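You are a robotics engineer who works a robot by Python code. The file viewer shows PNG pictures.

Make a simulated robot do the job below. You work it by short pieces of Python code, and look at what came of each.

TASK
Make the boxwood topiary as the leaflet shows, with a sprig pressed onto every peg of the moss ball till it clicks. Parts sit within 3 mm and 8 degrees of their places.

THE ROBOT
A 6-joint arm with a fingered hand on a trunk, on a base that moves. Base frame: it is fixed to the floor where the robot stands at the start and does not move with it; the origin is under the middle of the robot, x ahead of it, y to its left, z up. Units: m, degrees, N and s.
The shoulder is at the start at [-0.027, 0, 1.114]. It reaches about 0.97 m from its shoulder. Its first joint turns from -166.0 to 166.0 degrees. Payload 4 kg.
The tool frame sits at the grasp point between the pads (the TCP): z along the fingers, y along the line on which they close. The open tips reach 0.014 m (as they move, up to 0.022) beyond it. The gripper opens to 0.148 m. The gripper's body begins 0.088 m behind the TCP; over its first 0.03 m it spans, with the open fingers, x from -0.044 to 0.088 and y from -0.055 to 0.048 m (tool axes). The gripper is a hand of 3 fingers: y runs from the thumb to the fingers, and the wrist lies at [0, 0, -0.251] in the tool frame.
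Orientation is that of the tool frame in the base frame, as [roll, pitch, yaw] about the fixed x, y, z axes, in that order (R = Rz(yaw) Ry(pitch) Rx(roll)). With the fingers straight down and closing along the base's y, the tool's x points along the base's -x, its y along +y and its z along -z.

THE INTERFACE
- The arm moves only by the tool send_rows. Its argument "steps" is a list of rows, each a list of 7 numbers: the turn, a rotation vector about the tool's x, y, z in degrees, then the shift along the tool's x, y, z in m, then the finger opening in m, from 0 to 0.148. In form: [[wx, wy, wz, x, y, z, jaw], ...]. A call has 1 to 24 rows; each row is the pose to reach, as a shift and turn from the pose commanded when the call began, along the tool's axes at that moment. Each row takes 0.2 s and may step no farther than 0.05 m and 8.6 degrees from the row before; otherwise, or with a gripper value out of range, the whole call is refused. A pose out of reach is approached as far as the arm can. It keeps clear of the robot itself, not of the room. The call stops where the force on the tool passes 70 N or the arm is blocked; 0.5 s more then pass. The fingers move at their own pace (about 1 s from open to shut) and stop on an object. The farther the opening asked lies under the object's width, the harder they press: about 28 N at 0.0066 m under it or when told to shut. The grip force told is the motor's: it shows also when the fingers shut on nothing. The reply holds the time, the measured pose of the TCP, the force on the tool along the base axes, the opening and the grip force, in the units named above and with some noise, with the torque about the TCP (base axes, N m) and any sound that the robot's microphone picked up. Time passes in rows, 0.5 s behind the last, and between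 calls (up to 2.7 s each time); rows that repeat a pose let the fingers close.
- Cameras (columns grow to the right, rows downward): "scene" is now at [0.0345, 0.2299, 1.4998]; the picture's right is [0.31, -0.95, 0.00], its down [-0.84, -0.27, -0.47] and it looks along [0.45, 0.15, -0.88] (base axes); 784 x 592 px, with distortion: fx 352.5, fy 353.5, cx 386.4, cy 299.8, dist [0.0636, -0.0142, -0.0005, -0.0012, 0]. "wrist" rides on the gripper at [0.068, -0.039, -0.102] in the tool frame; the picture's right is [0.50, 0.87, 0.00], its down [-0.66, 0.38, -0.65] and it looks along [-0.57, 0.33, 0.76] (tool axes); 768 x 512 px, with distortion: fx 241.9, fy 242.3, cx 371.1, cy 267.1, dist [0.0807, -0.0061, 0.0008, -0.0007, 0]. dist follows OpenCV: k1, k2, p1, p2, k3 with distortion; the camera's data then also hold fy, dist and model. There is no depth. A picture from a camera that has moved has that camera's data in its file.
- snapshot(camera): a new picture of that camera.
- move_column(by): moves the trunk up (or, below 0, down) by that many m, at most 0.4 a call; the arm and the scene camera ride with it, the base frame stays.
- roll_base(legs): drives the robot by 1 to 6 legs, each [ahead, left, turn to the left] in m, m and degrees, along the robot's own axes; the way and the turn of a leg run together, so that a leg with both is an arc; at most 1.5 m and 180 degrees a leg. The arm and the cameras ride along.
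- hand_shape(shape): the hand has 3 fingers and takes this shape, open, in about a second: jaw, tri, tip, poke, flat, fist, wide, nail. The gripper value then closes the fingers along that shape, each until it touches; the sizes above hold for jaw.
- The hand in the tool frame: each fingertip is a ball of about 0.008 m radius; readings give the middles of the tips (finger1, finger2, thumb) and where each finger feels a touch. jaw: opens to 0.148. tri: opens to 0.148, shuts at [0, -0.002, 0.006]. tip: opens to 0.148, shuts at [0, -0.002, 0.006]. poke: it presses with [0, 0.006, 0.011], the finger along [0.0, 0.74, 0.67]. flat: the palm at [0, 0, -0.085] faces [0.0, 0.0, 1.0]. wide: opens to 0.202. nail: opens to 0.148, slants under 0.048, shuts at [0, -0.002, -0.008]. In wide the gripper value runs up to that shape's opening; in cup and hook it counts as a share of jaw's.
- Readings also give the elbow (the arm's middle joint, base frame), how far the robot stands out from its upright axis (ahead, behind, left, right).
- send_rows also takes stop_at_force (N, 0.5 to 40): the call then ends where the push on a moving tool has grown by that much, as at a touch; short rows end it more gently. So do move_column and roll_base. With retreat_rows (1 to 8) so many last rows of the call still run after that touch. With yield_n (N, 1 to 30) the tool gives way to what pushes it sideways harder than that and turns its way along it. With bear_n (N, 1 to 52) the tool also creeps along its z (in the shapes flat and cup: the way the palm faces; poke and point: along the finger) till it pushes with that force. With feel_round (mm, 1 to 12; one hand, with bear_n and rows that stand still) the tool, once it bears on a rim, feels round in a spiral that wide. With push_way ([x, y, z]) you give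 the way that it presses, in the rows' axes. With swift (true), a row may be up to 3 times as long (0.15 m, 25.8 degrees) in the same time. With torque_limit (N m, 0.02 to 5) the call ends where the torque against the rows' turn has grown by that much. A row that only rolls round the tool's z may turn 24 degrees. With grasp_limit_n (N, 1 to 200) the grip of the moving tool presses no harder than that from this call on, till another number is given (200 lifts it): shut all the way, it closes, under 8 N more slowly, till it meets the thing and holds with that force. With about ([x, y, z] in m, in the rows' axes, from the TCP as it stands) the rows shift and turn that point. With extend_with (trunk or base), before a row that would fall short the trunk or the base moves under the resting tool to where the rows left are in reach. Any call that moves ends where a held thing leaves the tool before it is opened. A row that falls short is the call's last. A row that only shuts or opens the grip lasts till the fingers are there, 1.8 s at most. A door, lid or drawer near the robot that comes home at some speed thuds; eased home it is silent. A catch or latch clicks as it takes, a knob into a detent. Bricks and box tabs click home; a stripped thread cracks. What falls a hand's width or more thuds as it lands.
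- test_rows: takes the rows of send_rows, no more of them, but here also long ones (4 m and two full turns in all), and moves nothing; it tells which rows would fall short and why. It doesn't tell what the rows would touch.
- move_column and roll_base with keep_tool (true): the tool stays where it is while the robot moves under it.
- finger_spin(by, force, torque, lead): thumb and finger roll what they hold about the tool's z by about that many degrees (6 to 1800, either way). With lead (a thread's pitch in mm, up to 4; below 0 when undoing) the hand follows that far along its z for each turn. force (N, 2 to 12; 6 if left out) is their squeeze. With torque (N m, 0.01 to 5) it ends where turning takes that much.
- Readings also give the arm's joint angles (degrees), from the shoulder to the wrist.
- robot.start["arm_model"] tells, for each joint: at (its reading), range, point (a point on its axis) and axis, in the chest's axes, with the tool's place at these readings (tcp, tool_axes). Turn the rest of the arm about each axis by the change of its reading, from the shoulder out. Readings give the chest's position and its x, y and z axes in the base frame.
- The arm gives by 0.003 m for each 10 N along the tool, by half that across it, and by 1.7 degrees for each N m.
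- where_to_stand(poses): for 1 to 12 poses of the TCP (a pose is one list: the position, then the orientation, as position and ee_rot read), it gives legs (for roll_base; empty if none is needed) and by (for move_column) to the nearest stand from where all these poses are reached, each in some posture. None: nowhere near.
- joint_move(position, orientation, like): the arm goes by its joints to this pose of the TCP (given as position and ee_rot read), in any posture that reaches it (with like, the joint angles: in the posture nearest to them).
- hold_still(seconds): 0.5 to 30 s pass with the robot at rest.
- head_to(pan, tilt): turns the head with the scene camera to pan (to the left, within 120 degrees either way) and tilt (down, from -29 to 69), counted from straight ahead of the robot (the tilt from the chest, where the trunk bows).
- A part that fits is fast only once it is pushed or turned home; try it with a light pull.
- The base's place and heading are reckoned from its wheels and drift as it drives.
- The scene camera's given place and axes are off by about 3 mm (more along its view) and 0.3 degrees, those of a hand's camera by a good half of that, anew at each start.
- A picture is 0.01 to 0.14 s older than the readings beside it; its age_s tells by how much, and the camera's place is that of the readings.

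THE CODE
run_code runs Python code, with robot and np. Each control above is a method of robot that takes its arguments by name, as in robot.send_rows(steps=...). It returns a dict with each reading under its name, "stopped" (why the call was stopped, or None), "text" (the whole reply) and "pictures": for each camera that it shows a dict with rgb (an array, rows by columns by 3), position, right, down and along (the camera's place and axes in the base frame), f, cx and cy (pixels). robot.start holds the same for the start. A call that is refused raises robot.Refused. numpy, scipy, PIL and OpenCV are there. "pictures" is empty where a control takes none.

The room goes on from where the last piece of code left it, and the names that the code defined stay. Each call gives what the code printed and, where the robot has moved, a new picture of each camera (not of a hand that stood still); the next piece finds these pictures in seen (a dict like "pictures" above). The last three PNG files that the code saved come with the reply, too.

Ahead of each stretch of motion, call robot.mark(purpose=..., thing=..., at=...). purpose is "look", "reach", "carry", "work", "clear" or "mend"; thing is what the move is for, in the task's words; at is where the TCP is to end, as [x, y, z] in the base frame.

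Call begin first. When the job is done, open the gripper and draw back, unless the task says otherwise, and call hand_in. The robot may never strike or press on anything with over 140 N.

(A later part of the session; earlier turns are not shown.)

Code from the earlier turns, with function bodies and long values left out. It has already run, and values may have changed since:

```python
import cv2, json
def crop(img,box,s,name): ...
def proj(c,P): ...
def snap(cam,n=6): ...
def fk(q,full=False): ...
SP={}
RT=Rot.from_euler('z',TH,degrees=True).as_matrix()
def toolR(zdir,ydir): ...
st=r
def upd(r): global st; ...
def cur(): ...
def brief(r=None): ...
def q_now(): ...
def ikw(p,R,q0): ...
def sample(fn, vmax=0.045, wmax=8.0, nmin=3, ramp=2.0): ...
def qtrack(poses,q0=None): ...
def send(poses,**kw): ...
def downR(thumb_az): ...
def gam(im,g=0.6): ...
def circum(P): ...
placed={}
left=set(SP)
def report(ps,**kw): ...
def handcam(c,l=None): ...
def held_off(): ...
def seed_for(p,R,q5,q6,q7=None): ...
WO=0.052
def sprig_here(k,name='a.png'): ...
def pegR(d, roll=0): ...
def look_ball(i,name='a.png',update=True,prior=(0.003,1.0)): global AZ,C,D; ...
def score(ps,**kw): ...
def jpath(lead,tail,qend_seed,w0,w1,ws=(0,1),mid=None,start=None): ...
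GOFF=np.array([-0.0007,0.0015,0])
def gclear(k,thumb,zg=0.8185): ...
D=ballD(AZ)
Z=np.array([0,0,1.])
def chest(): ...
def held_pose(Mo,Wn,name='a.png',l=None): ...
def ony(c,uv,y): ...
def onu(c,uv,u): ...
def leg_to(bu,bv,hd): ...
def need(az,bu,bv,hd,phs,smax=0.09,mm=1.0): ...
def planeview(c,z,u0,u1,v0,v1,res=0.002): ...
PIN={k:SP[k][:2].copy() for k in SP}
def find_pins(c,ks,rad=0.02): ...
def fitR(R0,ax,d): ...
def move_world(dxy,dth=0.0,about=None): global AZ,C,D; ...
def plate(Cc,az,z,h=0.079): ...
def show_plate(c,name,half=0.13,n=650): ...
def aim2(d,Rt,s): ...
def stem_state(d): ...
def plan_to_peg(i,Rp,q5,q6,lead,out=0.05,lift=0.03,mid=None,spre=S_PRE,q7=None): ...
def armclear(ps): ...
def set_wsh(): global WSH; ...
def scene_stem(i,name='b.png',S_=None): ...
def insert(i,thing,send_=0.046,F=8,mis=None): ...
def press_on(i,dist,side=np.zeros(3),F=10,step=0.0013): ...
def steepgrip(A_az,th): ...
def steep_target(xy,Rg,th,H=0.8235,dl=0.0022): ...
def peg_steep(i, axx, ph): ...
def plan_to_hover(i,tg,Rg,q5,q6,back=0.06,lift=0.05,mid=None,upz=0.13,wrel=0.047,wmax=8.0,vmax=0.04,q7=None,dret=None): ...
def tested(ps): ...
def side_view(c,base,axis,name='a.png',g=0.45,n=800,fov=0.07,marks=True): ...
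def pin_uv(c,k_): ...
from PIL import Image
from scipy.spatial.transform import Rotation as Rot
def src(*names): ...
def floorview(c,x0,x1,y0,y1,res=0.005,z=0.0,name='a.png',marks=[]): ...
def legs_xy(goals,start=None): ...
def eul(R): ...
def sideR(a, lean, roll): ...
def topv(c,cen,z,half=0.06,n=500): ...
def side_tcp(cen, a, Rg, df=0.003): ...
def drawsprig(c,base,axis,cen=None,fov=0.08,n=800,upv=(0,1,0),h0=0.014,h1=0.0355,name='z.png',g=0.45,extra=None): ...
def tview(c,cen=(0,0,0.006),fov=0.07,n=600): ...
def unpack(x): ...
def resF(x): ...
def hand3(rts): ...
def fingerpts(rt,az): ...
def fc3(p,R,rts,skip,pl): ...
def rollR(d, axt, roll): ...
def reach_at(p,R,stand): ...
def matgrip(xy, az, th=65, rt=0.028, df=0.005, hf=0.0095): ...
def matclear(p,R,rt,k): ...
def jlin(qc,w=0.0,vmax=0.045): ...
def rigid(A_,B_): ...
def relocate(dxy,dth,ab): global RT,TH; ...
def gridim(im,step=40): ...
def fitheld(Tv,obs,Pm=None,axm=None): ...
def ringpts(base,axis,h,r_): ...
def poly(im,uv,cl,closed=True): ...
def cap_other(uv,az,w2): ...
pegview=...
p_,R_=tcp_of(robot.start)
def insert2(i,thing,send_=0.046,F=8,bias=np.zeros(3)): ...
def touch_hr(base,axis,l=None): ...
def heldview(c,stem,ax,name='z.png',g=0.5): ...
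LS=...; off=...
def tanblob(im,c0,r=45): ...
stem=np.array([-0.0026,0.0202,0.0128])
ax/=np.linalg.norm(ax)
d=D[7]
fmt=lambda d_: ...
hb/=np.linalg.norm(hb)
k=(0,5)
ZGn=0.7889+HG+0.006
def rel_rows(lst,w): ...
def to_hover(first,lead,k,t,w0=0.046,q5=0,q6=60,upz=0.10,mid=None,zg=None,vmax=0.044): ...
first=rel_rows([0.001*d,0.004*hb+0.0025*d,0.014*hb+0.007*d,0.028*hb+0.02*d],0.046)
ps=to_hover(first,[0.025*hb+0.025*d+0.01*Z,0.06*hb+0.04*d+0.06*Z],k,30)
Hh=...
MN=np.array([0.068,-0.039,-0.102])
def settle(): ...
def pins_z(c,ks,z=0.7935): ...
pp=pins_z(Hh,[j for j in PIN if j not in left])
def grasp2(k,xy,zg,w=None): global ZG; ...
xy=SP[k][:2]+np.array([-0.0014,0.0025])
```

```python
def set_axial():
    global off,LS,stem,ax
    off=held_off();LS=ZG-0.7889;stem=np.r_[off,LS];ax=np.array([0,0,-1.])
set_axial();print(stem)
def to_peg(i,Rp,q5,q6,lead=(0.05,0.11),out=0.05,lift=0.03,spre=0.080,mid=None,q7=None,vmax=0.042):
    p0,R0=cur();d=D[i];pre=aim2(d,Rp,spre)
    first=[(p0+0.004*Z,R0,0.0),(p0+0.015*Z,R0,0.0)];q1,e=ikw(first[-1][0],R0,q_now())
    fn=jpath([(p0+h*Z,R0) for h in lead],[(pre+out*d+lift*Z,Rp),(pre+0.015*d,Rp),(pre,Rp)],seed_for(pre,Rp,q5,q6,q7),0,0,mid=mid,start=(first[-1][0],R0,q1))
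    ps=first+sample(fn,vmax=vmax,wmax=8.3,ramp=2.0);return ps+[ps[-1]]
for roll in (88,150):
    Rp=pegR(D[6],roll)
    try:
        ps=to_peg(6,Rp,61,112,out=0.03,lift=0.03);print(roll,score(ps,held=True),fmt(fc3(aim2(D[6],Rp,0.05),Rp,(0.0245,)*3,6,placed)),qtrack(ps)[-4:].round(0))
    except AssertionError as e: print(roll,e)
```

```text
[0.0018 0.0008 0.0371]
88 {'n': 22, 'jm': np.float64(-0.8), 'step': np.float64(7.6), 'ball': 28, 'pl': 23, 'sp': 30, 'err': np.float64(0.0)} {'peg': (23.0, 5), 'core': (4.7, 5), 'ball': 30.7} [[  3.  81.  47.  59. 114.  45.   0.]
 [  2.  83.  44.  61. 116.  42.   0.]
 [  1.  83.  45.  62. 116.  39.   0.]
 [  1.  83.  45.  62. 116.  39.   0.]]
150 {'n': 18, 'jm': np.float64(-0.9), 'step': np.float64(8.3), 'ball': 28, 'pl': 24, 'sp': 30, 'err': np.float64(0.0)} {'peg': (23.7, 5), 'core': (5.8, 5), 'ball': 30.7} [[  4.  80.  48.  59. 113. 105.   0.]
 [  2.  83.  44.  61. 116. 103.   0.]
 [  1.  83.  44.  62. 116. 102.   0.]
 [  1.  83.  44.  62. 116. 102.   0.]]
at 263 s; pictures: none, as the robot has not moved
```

```python
def ease6(Rp,p,q0,deg):
    q,e=ikw(p,Rp,q0);cp,cR=chest();A=fk(q,True)[3][4];return Rot.from_rotvec(-np.sign(q[4])*np.radians(deg)*(cR@A)).as_matrix()@Rp
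Rp0=pegR(D[6],150);q6s=seed_for(aim2(D[6],Rp0,0.06),Rp0,61,112)
Rp=ease6(Rp0,aim2(D[6],Rp0,0.06),q6s,2.0)
print([ikw(aim2(D[6],Rp,s),Rp,q6s)[0].round(1)[4] for s in (0.046,0.06,0.072,0.085)],fmt(fc3(aim2(D[6],Rp,0.05),Rp,(0.0245,)*3,6,placed)),fmt(fc3(aim2(D[6],Rp,0.05),Rp,(0.030,)*3,6,placed)))
p0,R0=cur();d=D[6];pre=aim2(d,Rp,0.072)
first=[(p0+0.004*Z,R0,0.0),(p0+0.015*Z,R0,0.0)];q1,e=ikw(first[-1][0],R0,q_now())
Rq=ease6(Rp,pre,q6s,6.0)
fn=jpath([(p0+h*Z,R0) for h in (0.05,0.11)],[(pre+0.035*d+0.03*Z,Rq),(pre+0.015*d,ease6(Rp,pre,q6s,1.5)),(pre,Rp)],q6s,0,0,start=(first[-1][0],R0,q1))
ps=first+sample(fn,vmax=0.042,wmax=8.3,ramp=2.0);ps+=[ps[-1]]
report(ps,held=True);print(armclear(ps).min(0))
if tested(ps) and score(ps,held=True)['jm']>1:
    robot.mark(purpose="carry",thing="dark sprig to a rear peg of the lower ring",at=[float(v) for v in pre])
    send(ps,grasp_limit_n=14);brief();print(settle(),held_off())
    Hc=look_ball(6,'a.png');set_axial();print(stem_state(D[6]))
    sc=snap('scene',8);pegview(sc,6,'y.png',fov=0.12);
```

```text
[np.float64(109.0), np.float64(110.6), np.float64(112.1), np.float64(113.7)] {'peg': (23.1, 5), 'core': (5.2, 5), 'ball': 31.0} {'peg': (22.7, 5), 'core': (3.2, 5), 'ball': 32.7}
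[[ 20  55  85   2  37 126   0 392 365  16  13]
 [ 20  54  85   2  38 126   0 393 366  18  24]
 [ 20  52  86   3  39 126   0 390 363  22  37]
 [ 20  50  85   5  43 125   0 377 350  30  59]
 [ 19  49  84   9  50 123   0 348 321  45  81]
 [ 18  49  82  15  57 121   0 318 292  61  97]
 [ 17  50  80  20  64 118   0 290 264  73 109]
 [ 16  52  77  26  71 116   0 263 236  82 118]
 [ 15  54  75  31  77 114   0 231 203  87 123]
 [ 13  57  73  35  82 111   0 199 172  90 126]
 [ 12  60  70  40  88 109   0 169 142  85 121]
 [ 10  63  67  44  93 107   0 139 113  84 115]
 [  8  67  64  49  98 105   0 110  85  95 110]
 [  6  71  60  53 103 103   0  81  59  88 104]
 [  4  75  55  57 108 101   0  52  38  90  97]
 [  1  78  51  60 111 100   0  32  25  97  91]
 [  0  80  51  61 112  99   0  20  19 100  87]
 [  0  80  51  61 112  99   0  20  19 100  87]]
[ 61. 176.  74.]
every row is in reach
t: 265.5 | position: [0.6979, 0.2322, 0.9243] | ee_rot: [-176.7, 22.5, -50.5] | ft_force: [-0.4, 0.9, 0.4] | torque: [0.02, -0.01, 0.02] | gripper_width: 0.0124 | finger_force: 0.1 | fingertips: [[0.0127, 0.007, 0.0057], [-0.0111, 0.006, 0.0064], [-0.0003, -0.0144, 0.0058]] | joint angles: [16.2, 49.6, 0.0, 80.1, 19.9, 63.8, 119.0] | joints allow a turn about the tool's z of: [50.0, -290.0] | stops so far: 1 | stopped in row 9: the held thing left the tool; the commanded pose is now the measured one
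[0.2 0.7 1.2] [ 0.0011 -0.0006]
ball [ 0.5683  0.5898  0.9406 96.5432] rms 0.0 {6: 0, 13: 0, 14: 0, 15: 0, 17: 0}
ball [ 0.5683  0.5898  0.9406 96.5432] rms 0.0 {6: 0, 13: 0, 14: 0, 15: 0, 17: 0}
dC [0. 0. 0.] dAZ 0.0
(335.9, array([ 33.7, 145.5,  46.8]), 65.6)
at 269 s; pictures: scene, wrist, a.png, y.png
```

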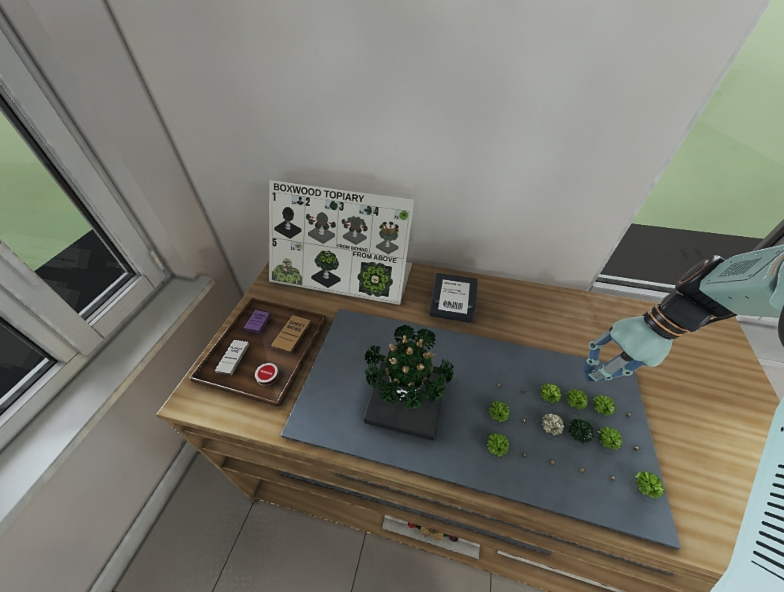

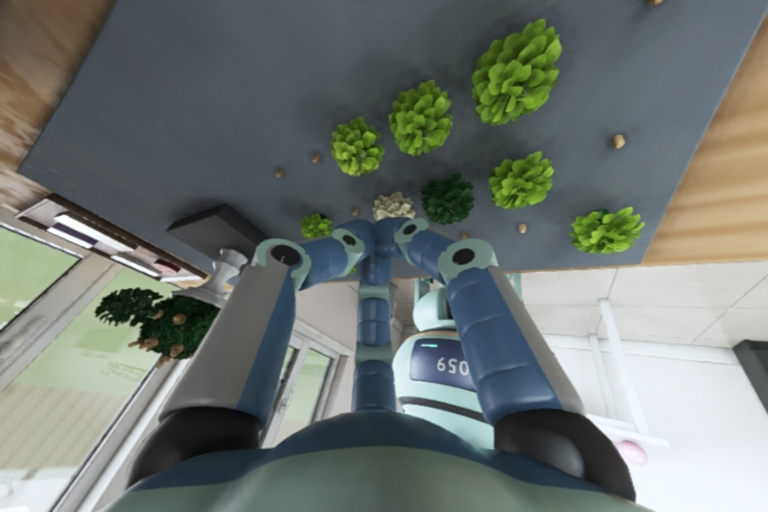

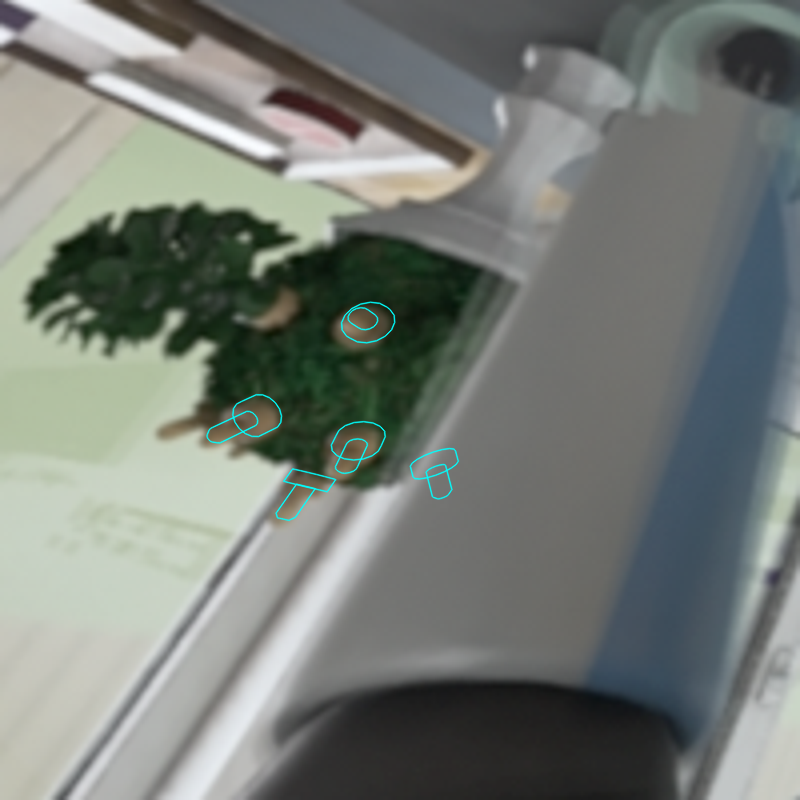

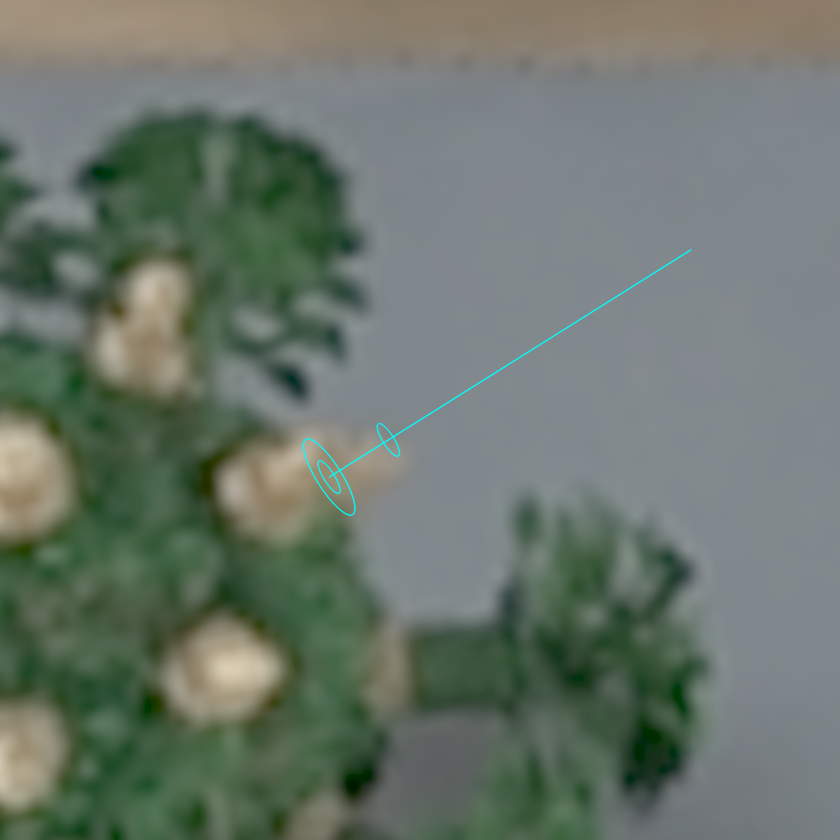

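```python
sc=snap('scene',4)
Image.fromarray(gam(sc['rgb'],0.8)).resize((1568,1184),Image.LANCZOS).save('full.png')
wc=snap('wrist',4);Image.fromarray(gam(wc['rgb'],0.8)).resize((1536,1024),Image.LANCZOS).save('z.png')
```

```text
at 273 s; pictures: full.png, z.png
```

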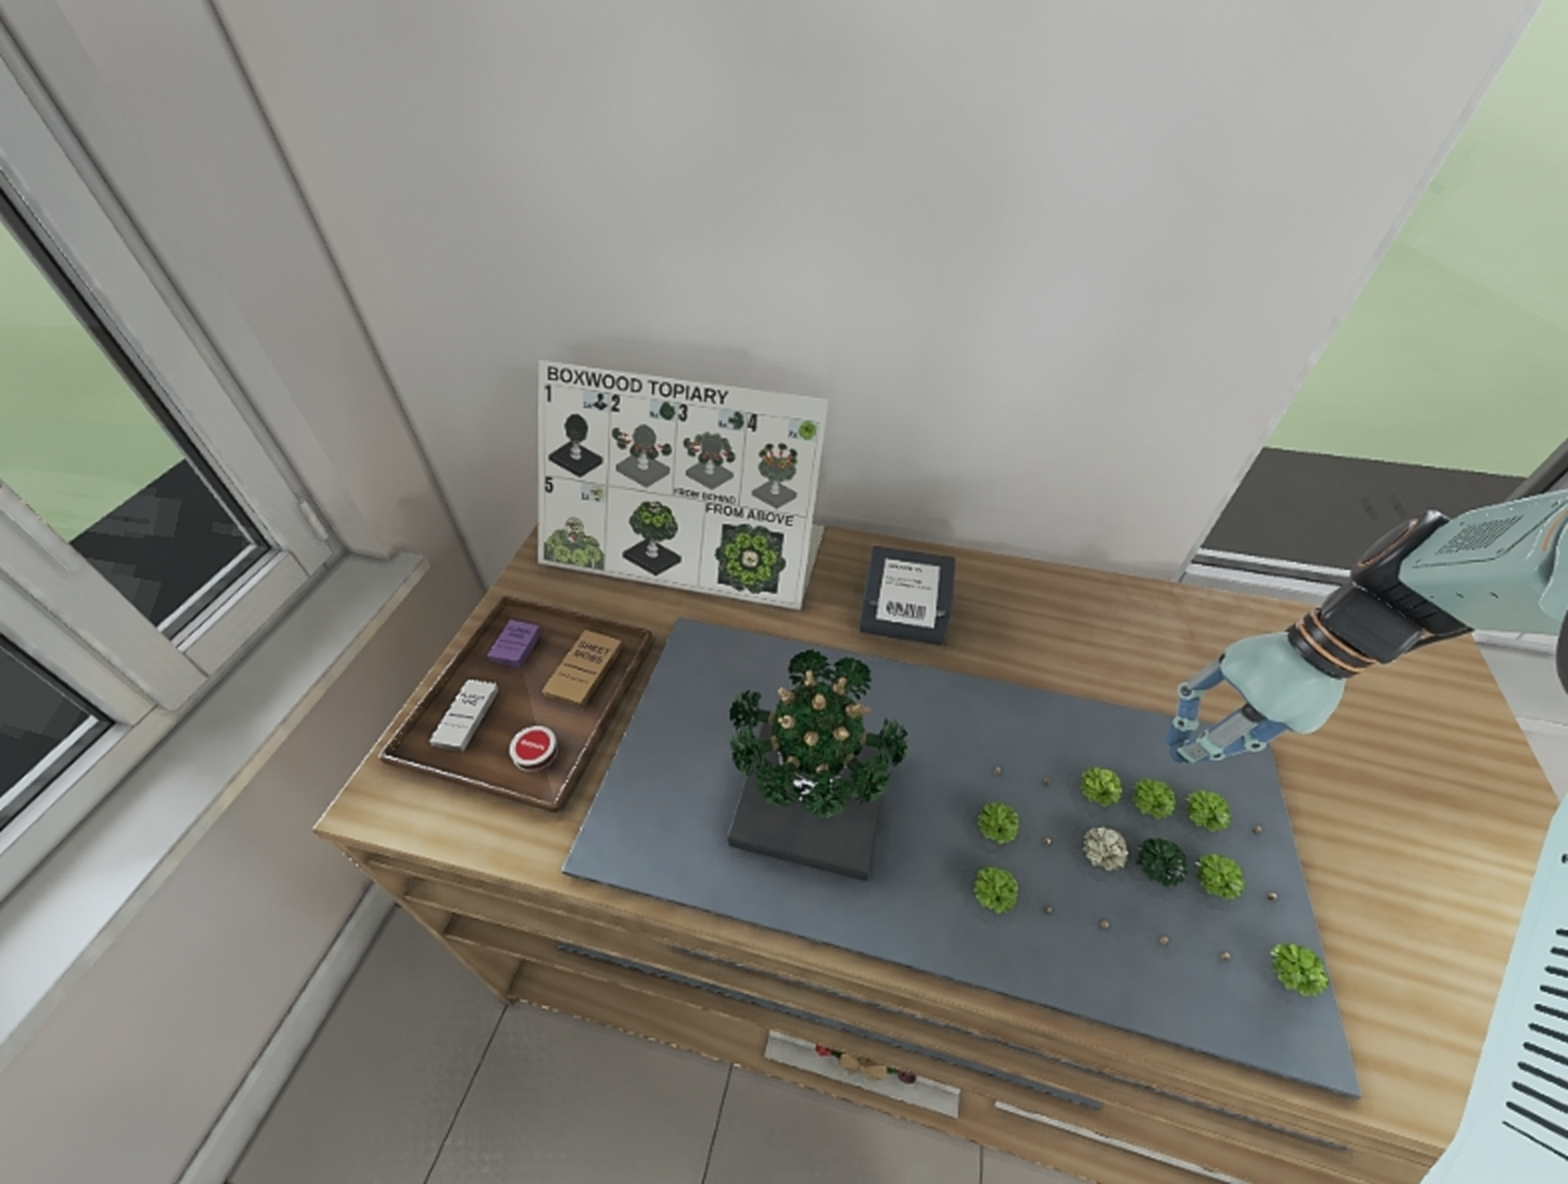

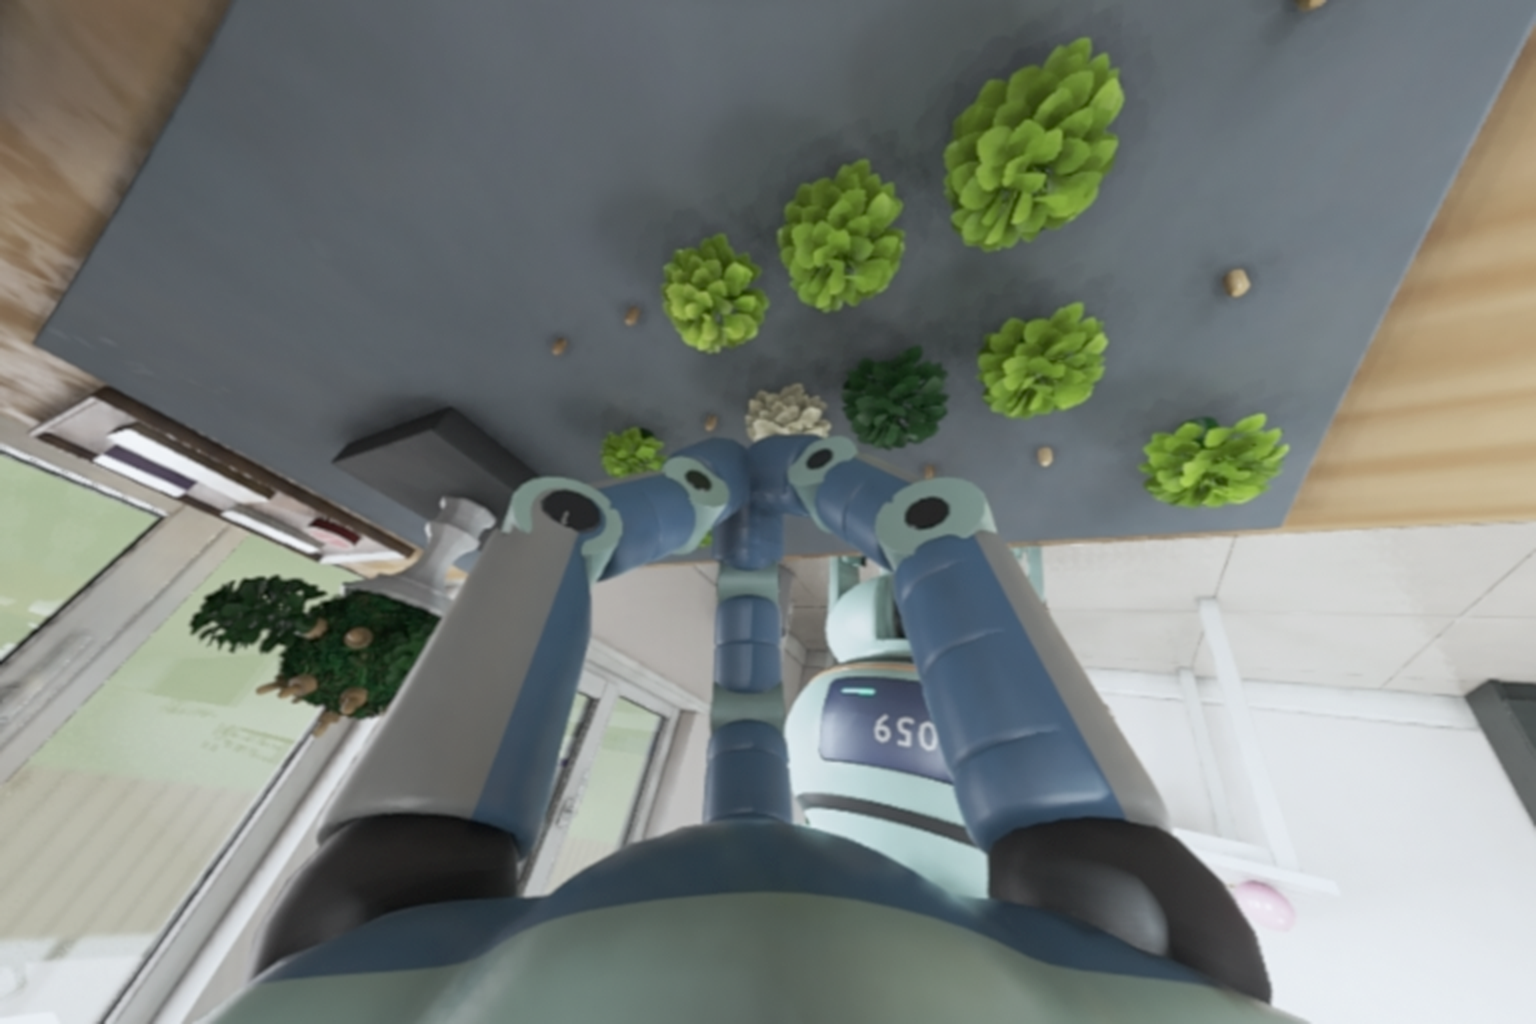

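```python
robot.mark(purpose="mend",thing="second fallen dark sprig",at=[float(v) for v in cur()[0]])
upd(robot.head_to(pan=-95,tilt=50));print(st['text'])
sc=snap('scene',1)
Image.fromarray(gam(sc['rgb'],0.8)).resize((1568,1184),Image.LANCZOS).save('full.png')
```

```text
t: 275.1
position: [0.6989, 0.2328, 0.9231]
ee_rot: [-176.8, 22.4, -50.5]
ft_force: [0.3, -0.2, 0.1]
torque: [-0.02, 0.01, 0.01]
gripper_width: 0.0002
finger_force: 14.1
shape: jaw
fingertips: [[0.0062, 0.0033, 0.0059], [-0.0051, 0.004, 0.0064], [-0.0005, -0.0058, 0.0064]]
joint angles: [16.1, 49.6, 0.0, 80.1, 19.8, 63.7, 119.1]
elbow: [0.4779, 0.203, 1.366]
trunk travel left (down, up): [-0.318, -0.001]
robot x, y, heading: [0.1633, 0.2569, 6.1]
stands out: [0.645, 0.26, 0.319, 0.26]
chest position: [0.1281, 0.2559, 1.1726]
chest axes: [[0.993, 0.099, -0.0638], [-0.0992, 0.9951, 0.0], [0.0635, 0.0063, 0.998]]
head pan, tilt: [-95.1, 50.0]
stops so far: 1
at 275 s; pictures: scene, wrist, full.png
```

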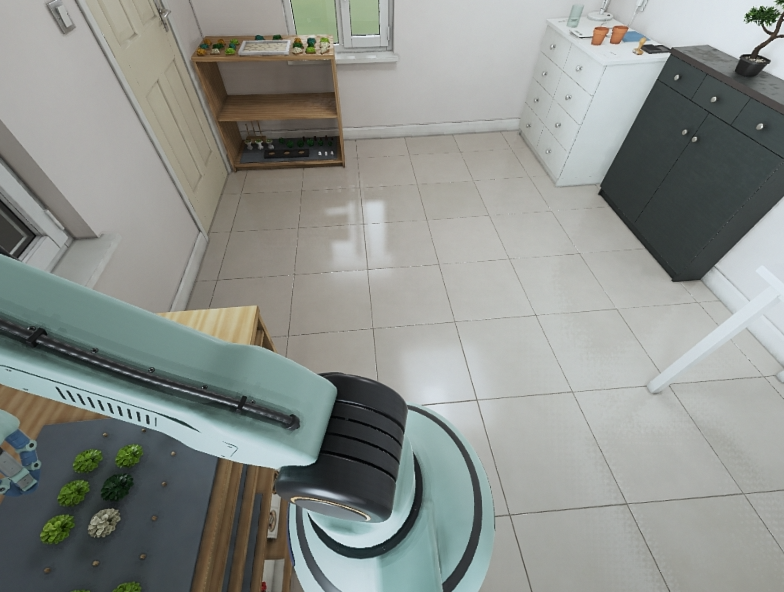

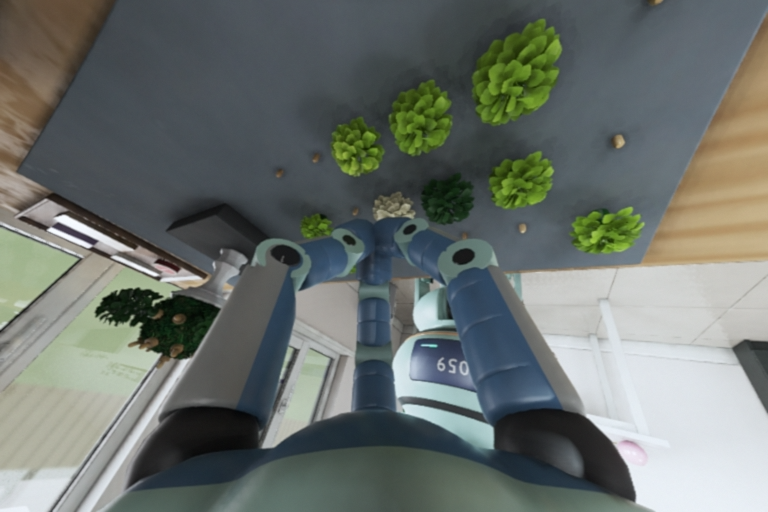

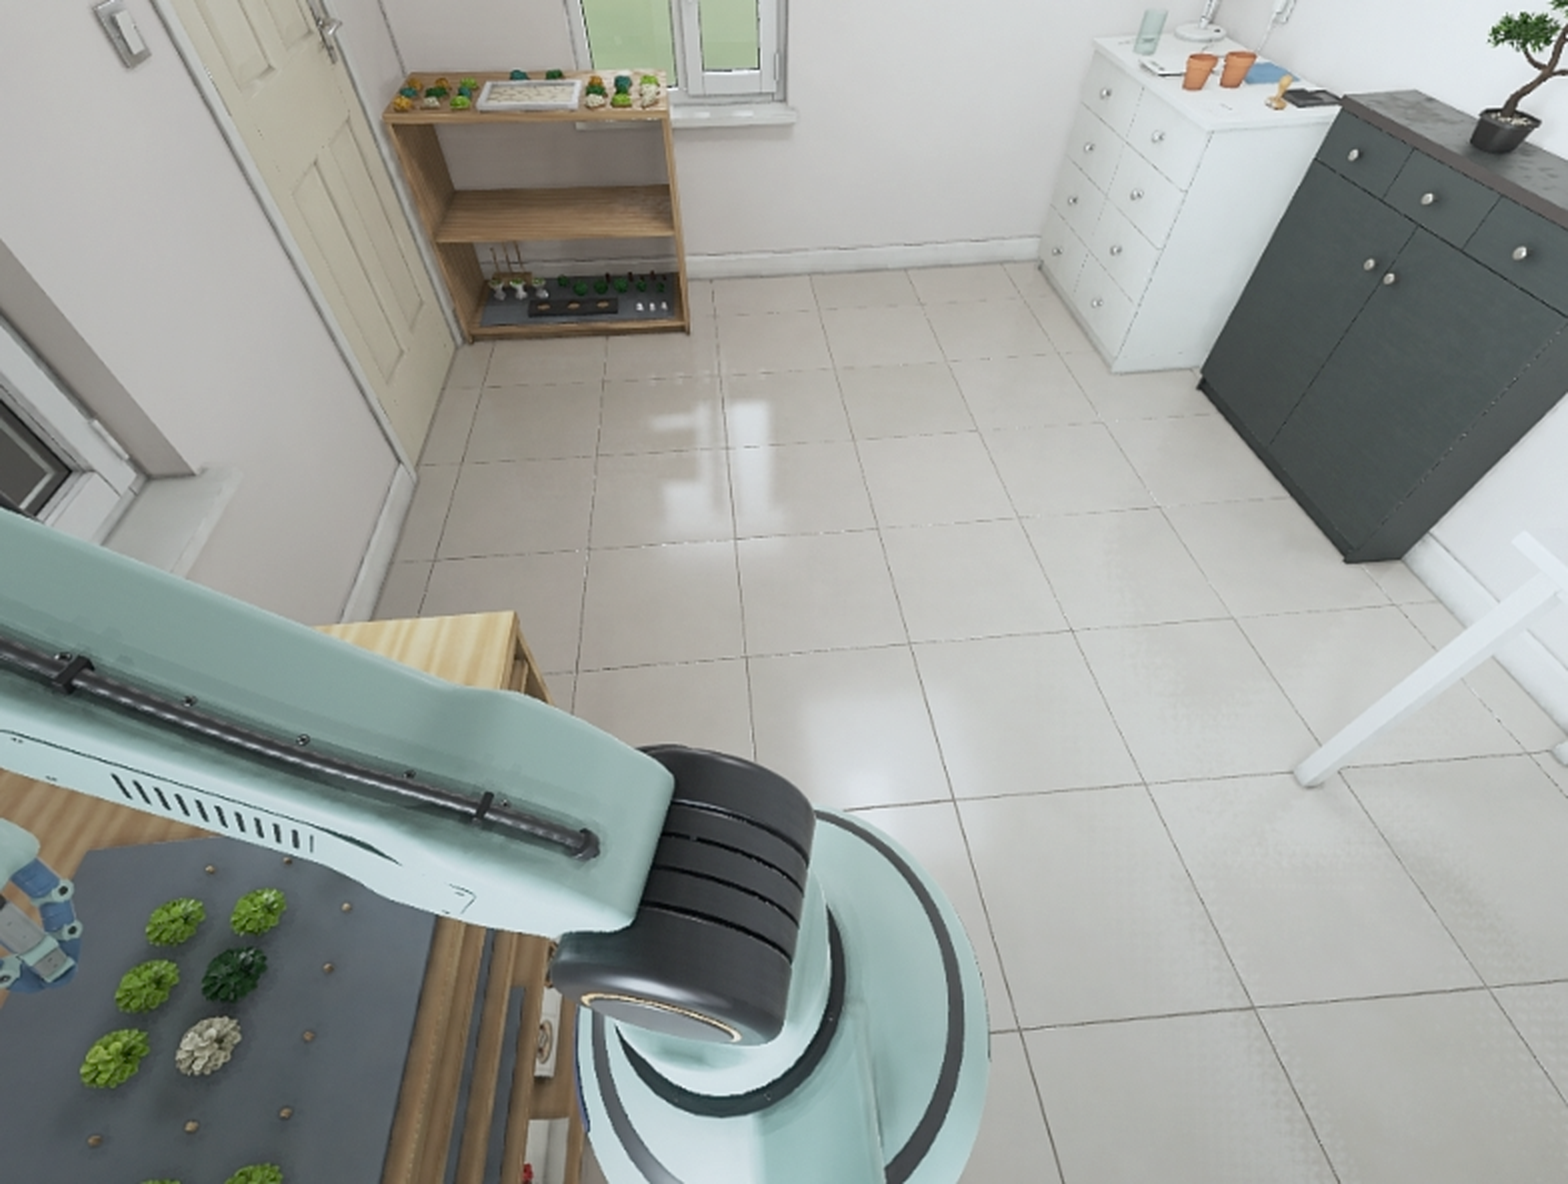

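```python
scR=sc
upd(robot.head_to(pan=118,tilt=58));print(st['t'])
sc=snap('scene',1);scL=sc
Image.fromarray(gam(sc['rgb'],0.8)).resize((1568,1184),Image.LANCZOS).save('full.png')
```

```text
279.8
at 280 s; pictures: scene, wrist, full.png
```

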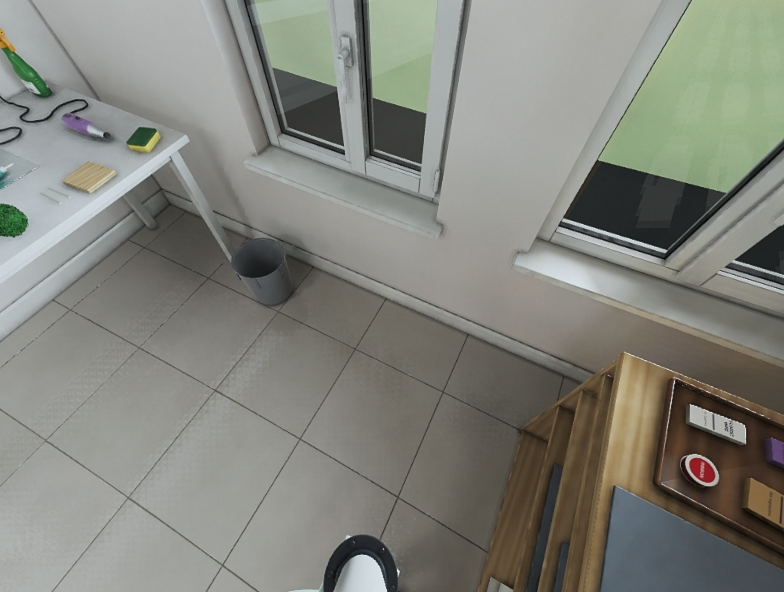

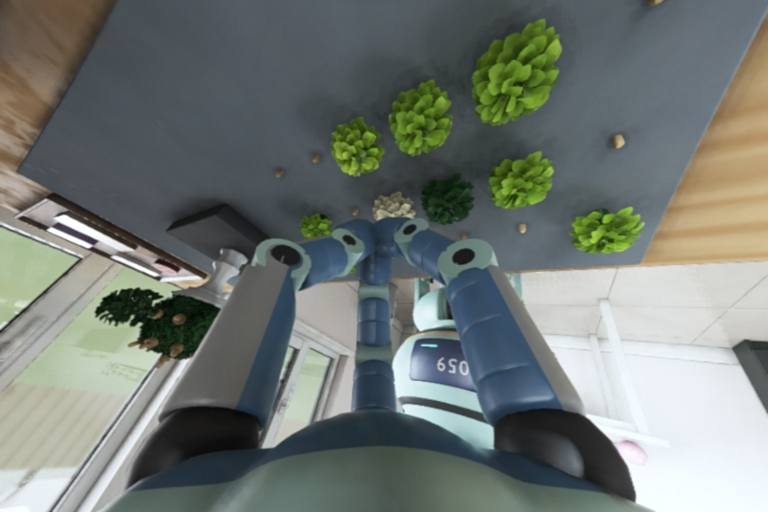

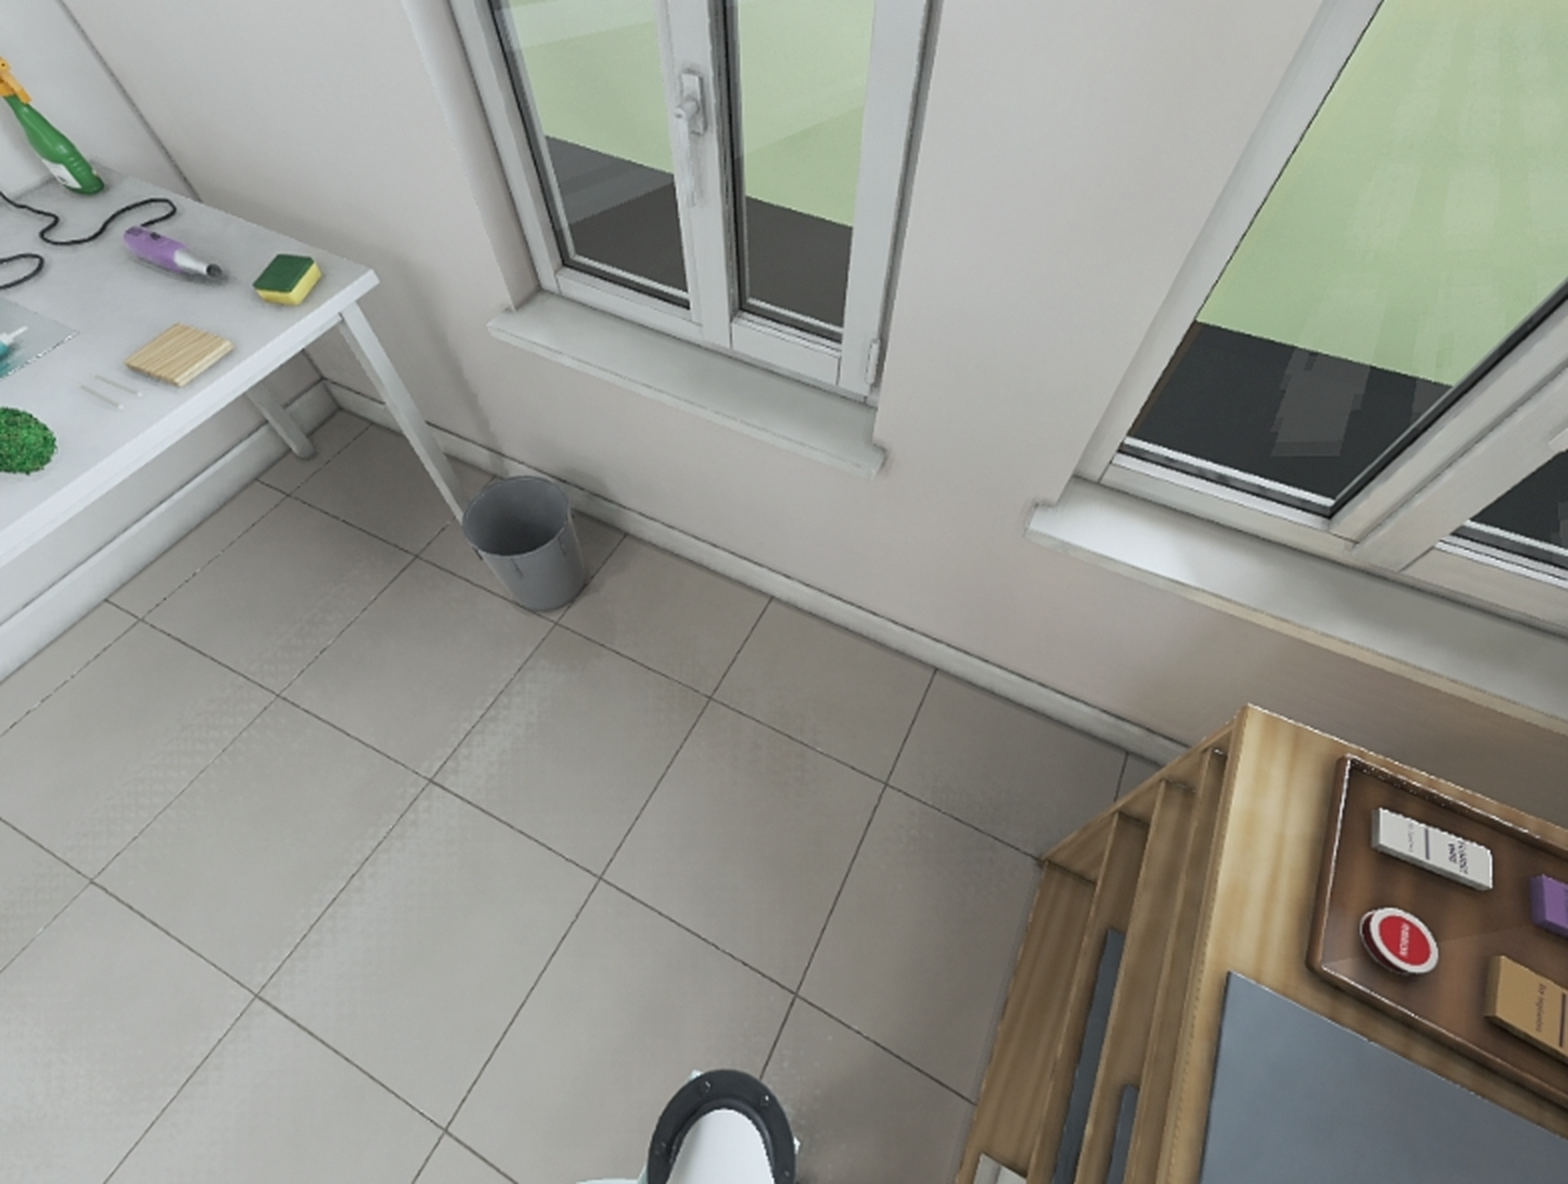

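```python
wc=snap('wrist',4)
df_=np.abs(Hc['rgb'].astype(float)-wc['rgb']).mean(2)
Image.fromarray(np.vstack([gam(Hc['rgb'],0.8),np.repeat(np.clip(df_*6,0,255)[...,None],3,2).astype(np.uint8)])).save('z.png')
def floorT(c,u0=-1.7,u1=1.3,v0=-3.0,v1=1.6,res=0.005):
    U_,V_=np.meshgrid(np.arange(u1,u0,-res),np.arange(v1,v0,-res),indexing='ij');P=((U_[...,None]-WSH[0])*RT[:,0]+(V_[...,None]-WSH[1])*RT[:,1]).reshape(-1,3)
    v=P-c['position'];ok=(v@c['along'])/np.linalg.norm(v,axis=1)>0.5
    uv=proj(c,P);uv[~ok]=-100;uv=uv.reshape(*U_.shape,2).astype(np.float32)
    return cv2.remap(c['rgb'],uv[...,0],uv[...,1],cv2.INTER_LINEAR)
a,b=floorT(scR),floorT(scL);Image.fromarray(np.where(a.sum(2,keepdims=True)>0,a,b)).save('y.png')
print(robot.snapshot(camera='scene')['text'])
```

```text
taken
at 280 s; pictures: z.png, y.png
```

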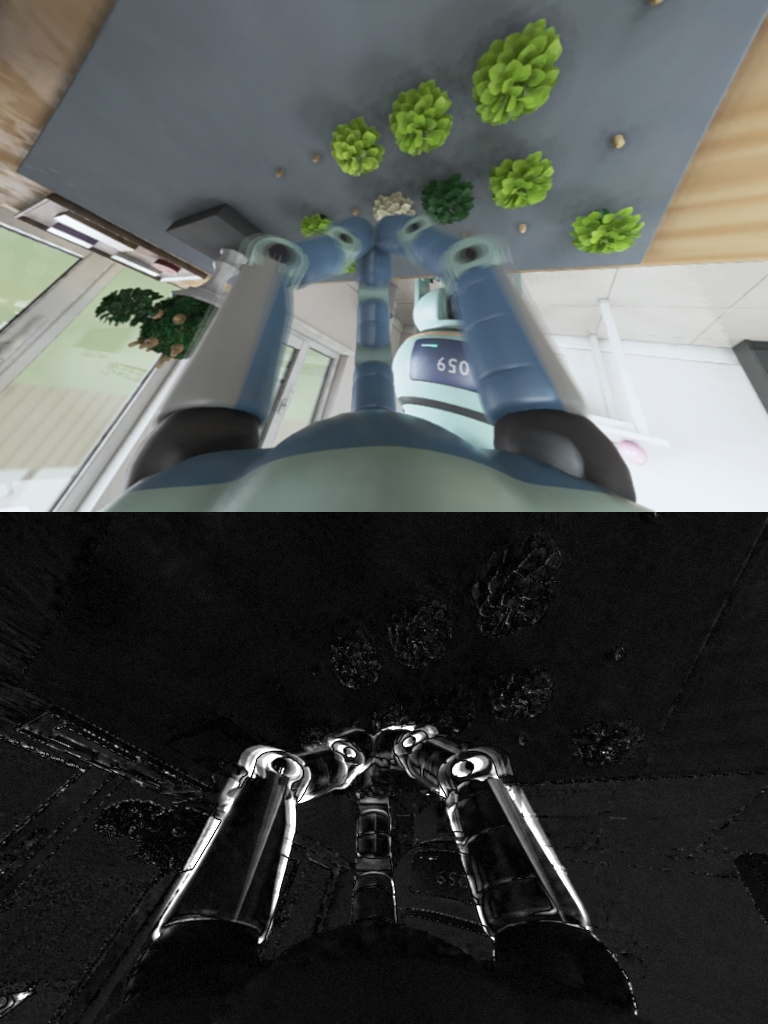

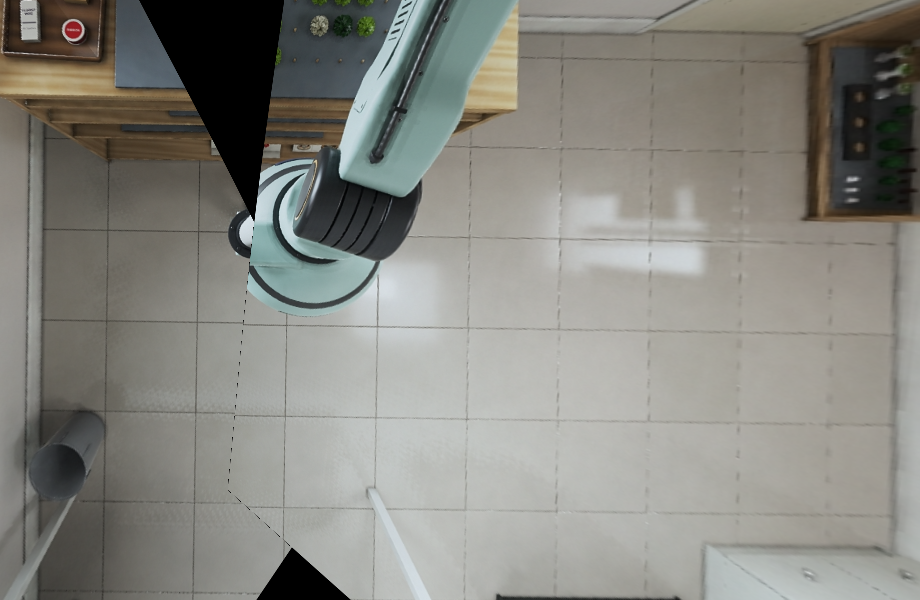

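```python
a=Image.fromarray(Hc['rgb']).crop((0,440,100,512)).resize((500,360),Image.BICUBIC);b=Image.fromarray(wc['rgb']).crop((0,440,100,512)).resize((500,360),Image.BICUBIC)
Image.fromarray(np.hstack([np.array(a),np.array(b)])).save('a.png')
sc=snap('scene',6);crop(gam(sc['rgb'],0.55),(440,330,784,592),3.5,'b.png')
crop(gam(sc['rgb'],0.55),(100,150,360,330),4.5,'c.png')
```

```text
at 280 s; pictures: a.png, b.png, c.png
```

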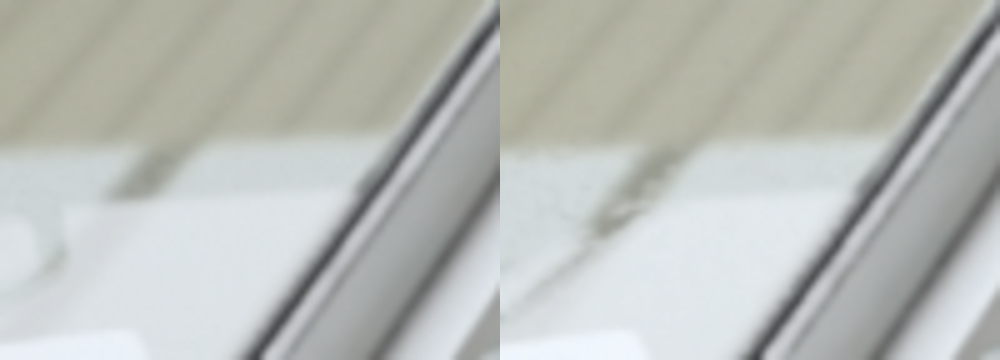

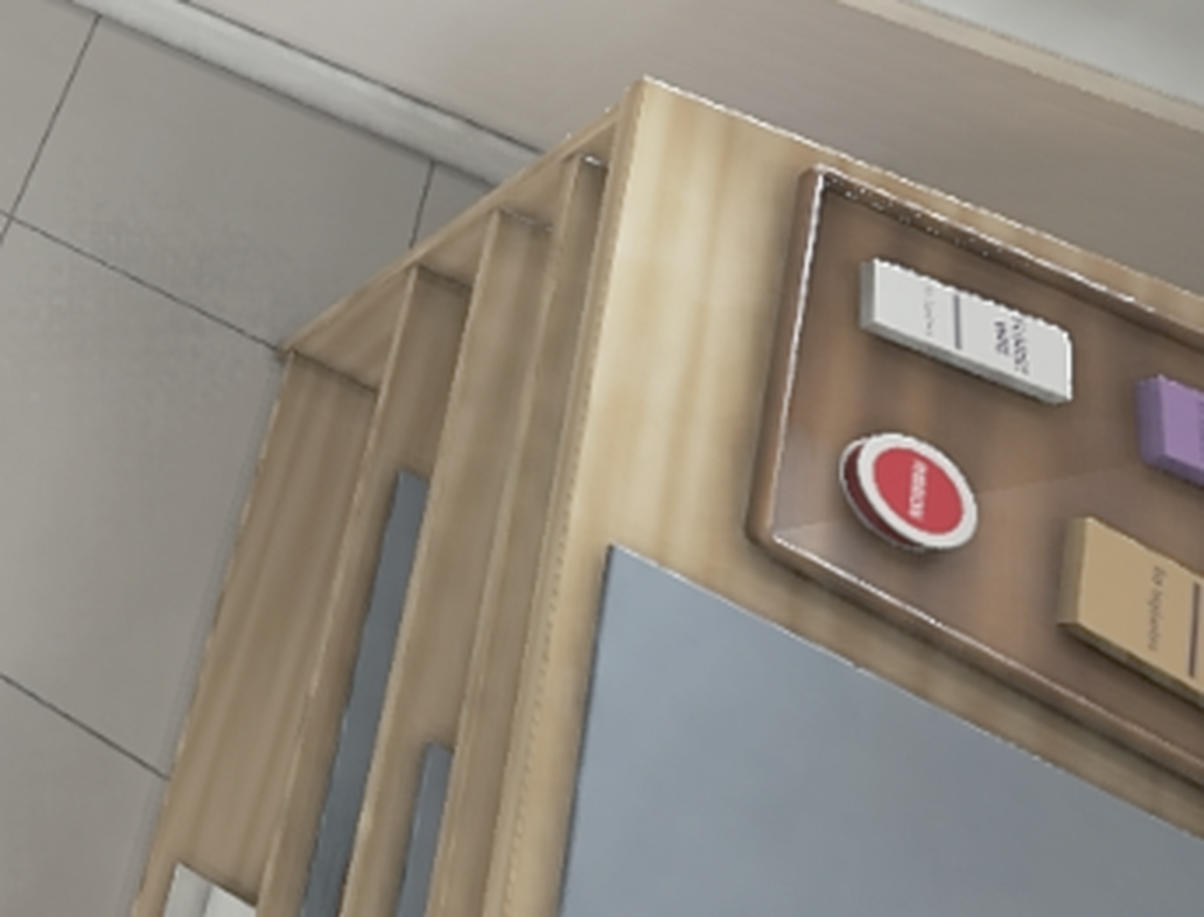

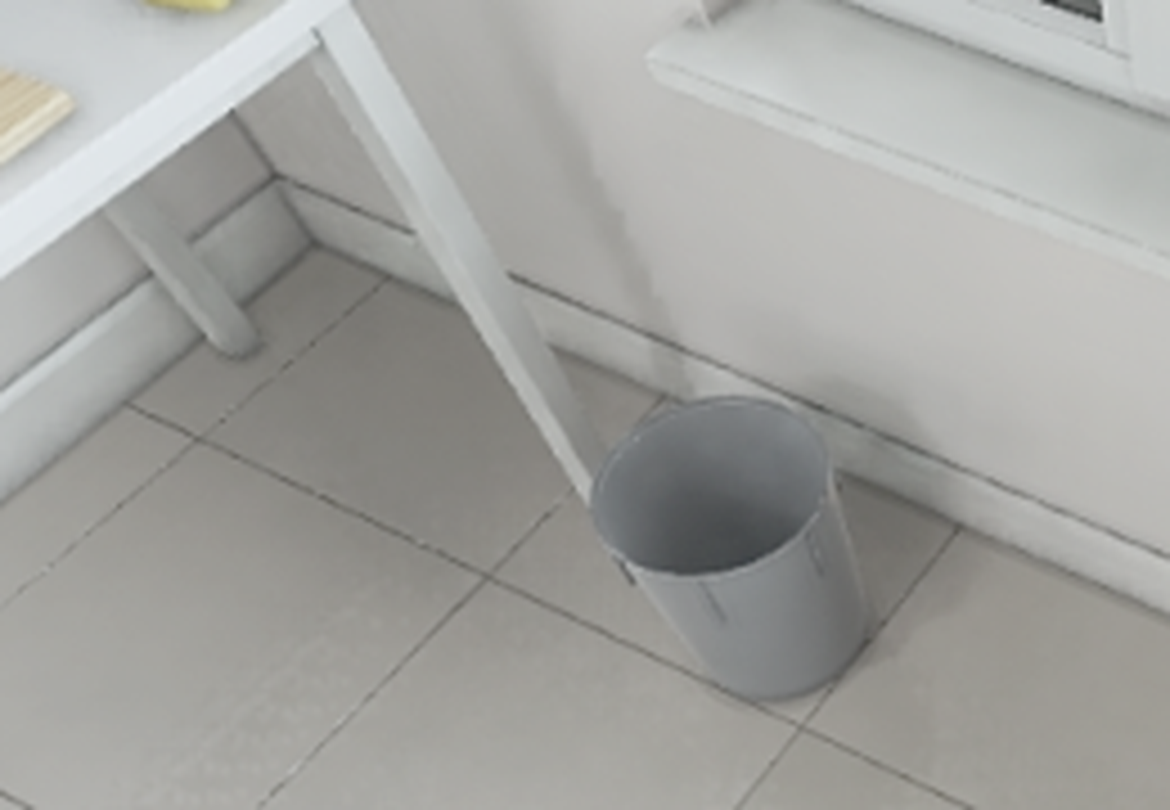

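```python
upd(robot.head_to(pan=-12,tilt=50))
k=(1,3);ZGn=0.8192;WO=0.050
print([(t,float(gclear(k,t,ZGn))) for t in range(50,72,2)])
Rg=downR(60);tg=np.r_[SP[k][:2],ZGn+0.045]-Rg@GOFF
fn=jpath([],[(tg+0.04*Z,Rg),(tg,Rg)],seed_for(tg,Rg,0,50),0.0,WO,ws=(0,0.6))
ps=sample(fn,vmax=0.03);ps+=[ps[-1]];report(ps,skip=k)
if tested(ps):
    robot.mark(purpose="reach",thing="dark sprig",at=[float(v) for v in np.r_[SP[k][:2],ZGn]])
    send(ps,grasp_limit_n=6);brief();print(settle())
    xy,Hh=sprig_here(k)
    pp=pins_z(Hh,[j for j in PIN if j not in left]);print({j:((v-PIN[j])*1000).round(1).tolist() for j,v in pp.items()})
```

```text
[(50, -5.1), (52, -3.8), (54, -2.5), (56, -1.1), (58, 0.3), (60, 0.9), (62, -0.5), (64, -1.9), (66, -3.3), (68, -4.7), (70, -6.0)]
[[ 16  49  82  18  61 118   0 290 263  81 117]
 [ 15  46  87  16  56 116   0 289 263  78 114]
 [ 13  43  94  12  49 113   0 281 254  72 107]
 [ 12  41 101   8  41 111   0 269 241  67  99]
 [ 11  39 107   4  33 108   0 258 231  54  87]
 [ 11  40 110   2  27 106   0 255 228  38  72]
 [ 11  41 110   2  25 106   0 256 228  29  62]
 [ 11  41 110   2  25 106   0 256 228  29  62]]
every row is in reach
t: 285.3 | position: [0.6286, 0.2138, 0.8668] | ee_rot: [-179.6, 0.2, -22.7] | ft_force: [-0.6, -0.4, 0.3] | torque: [0.04, 0.03, 0.01] | gripper_width: 0.0485 | finger_force: 0.0 | fingertips: [[0.0281, 0.0159, 0.0055], [-0.0281, 0.0156, 0.0067], [-0.0001, -0.0332, 0.0052]] | joint angles: [11.2, 40.6, 0.0, 110.0, 2.6, 25.9, 104.9] | joints allow a turn about the tool's z of: [60.0, -270.0] | stops so far: 1
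[0.7 0.7 2.3]
(1, 3) moved [-0.8  0.9] [90]
{(0, 0): [0.3, -1.2], (0, 1): [0.3, -0.3], (0, 5): [-1.9, 1.8], (1, 1): [0.3, -0.3], (1, 5): [-0.9, 2.4], (2, 2): [0.7, 0.0], (2, 3): [0.4, 0.9], (2, 4): [0.8, 2.3]}
at 285 s; pictures: scene, wrist, a.png
```

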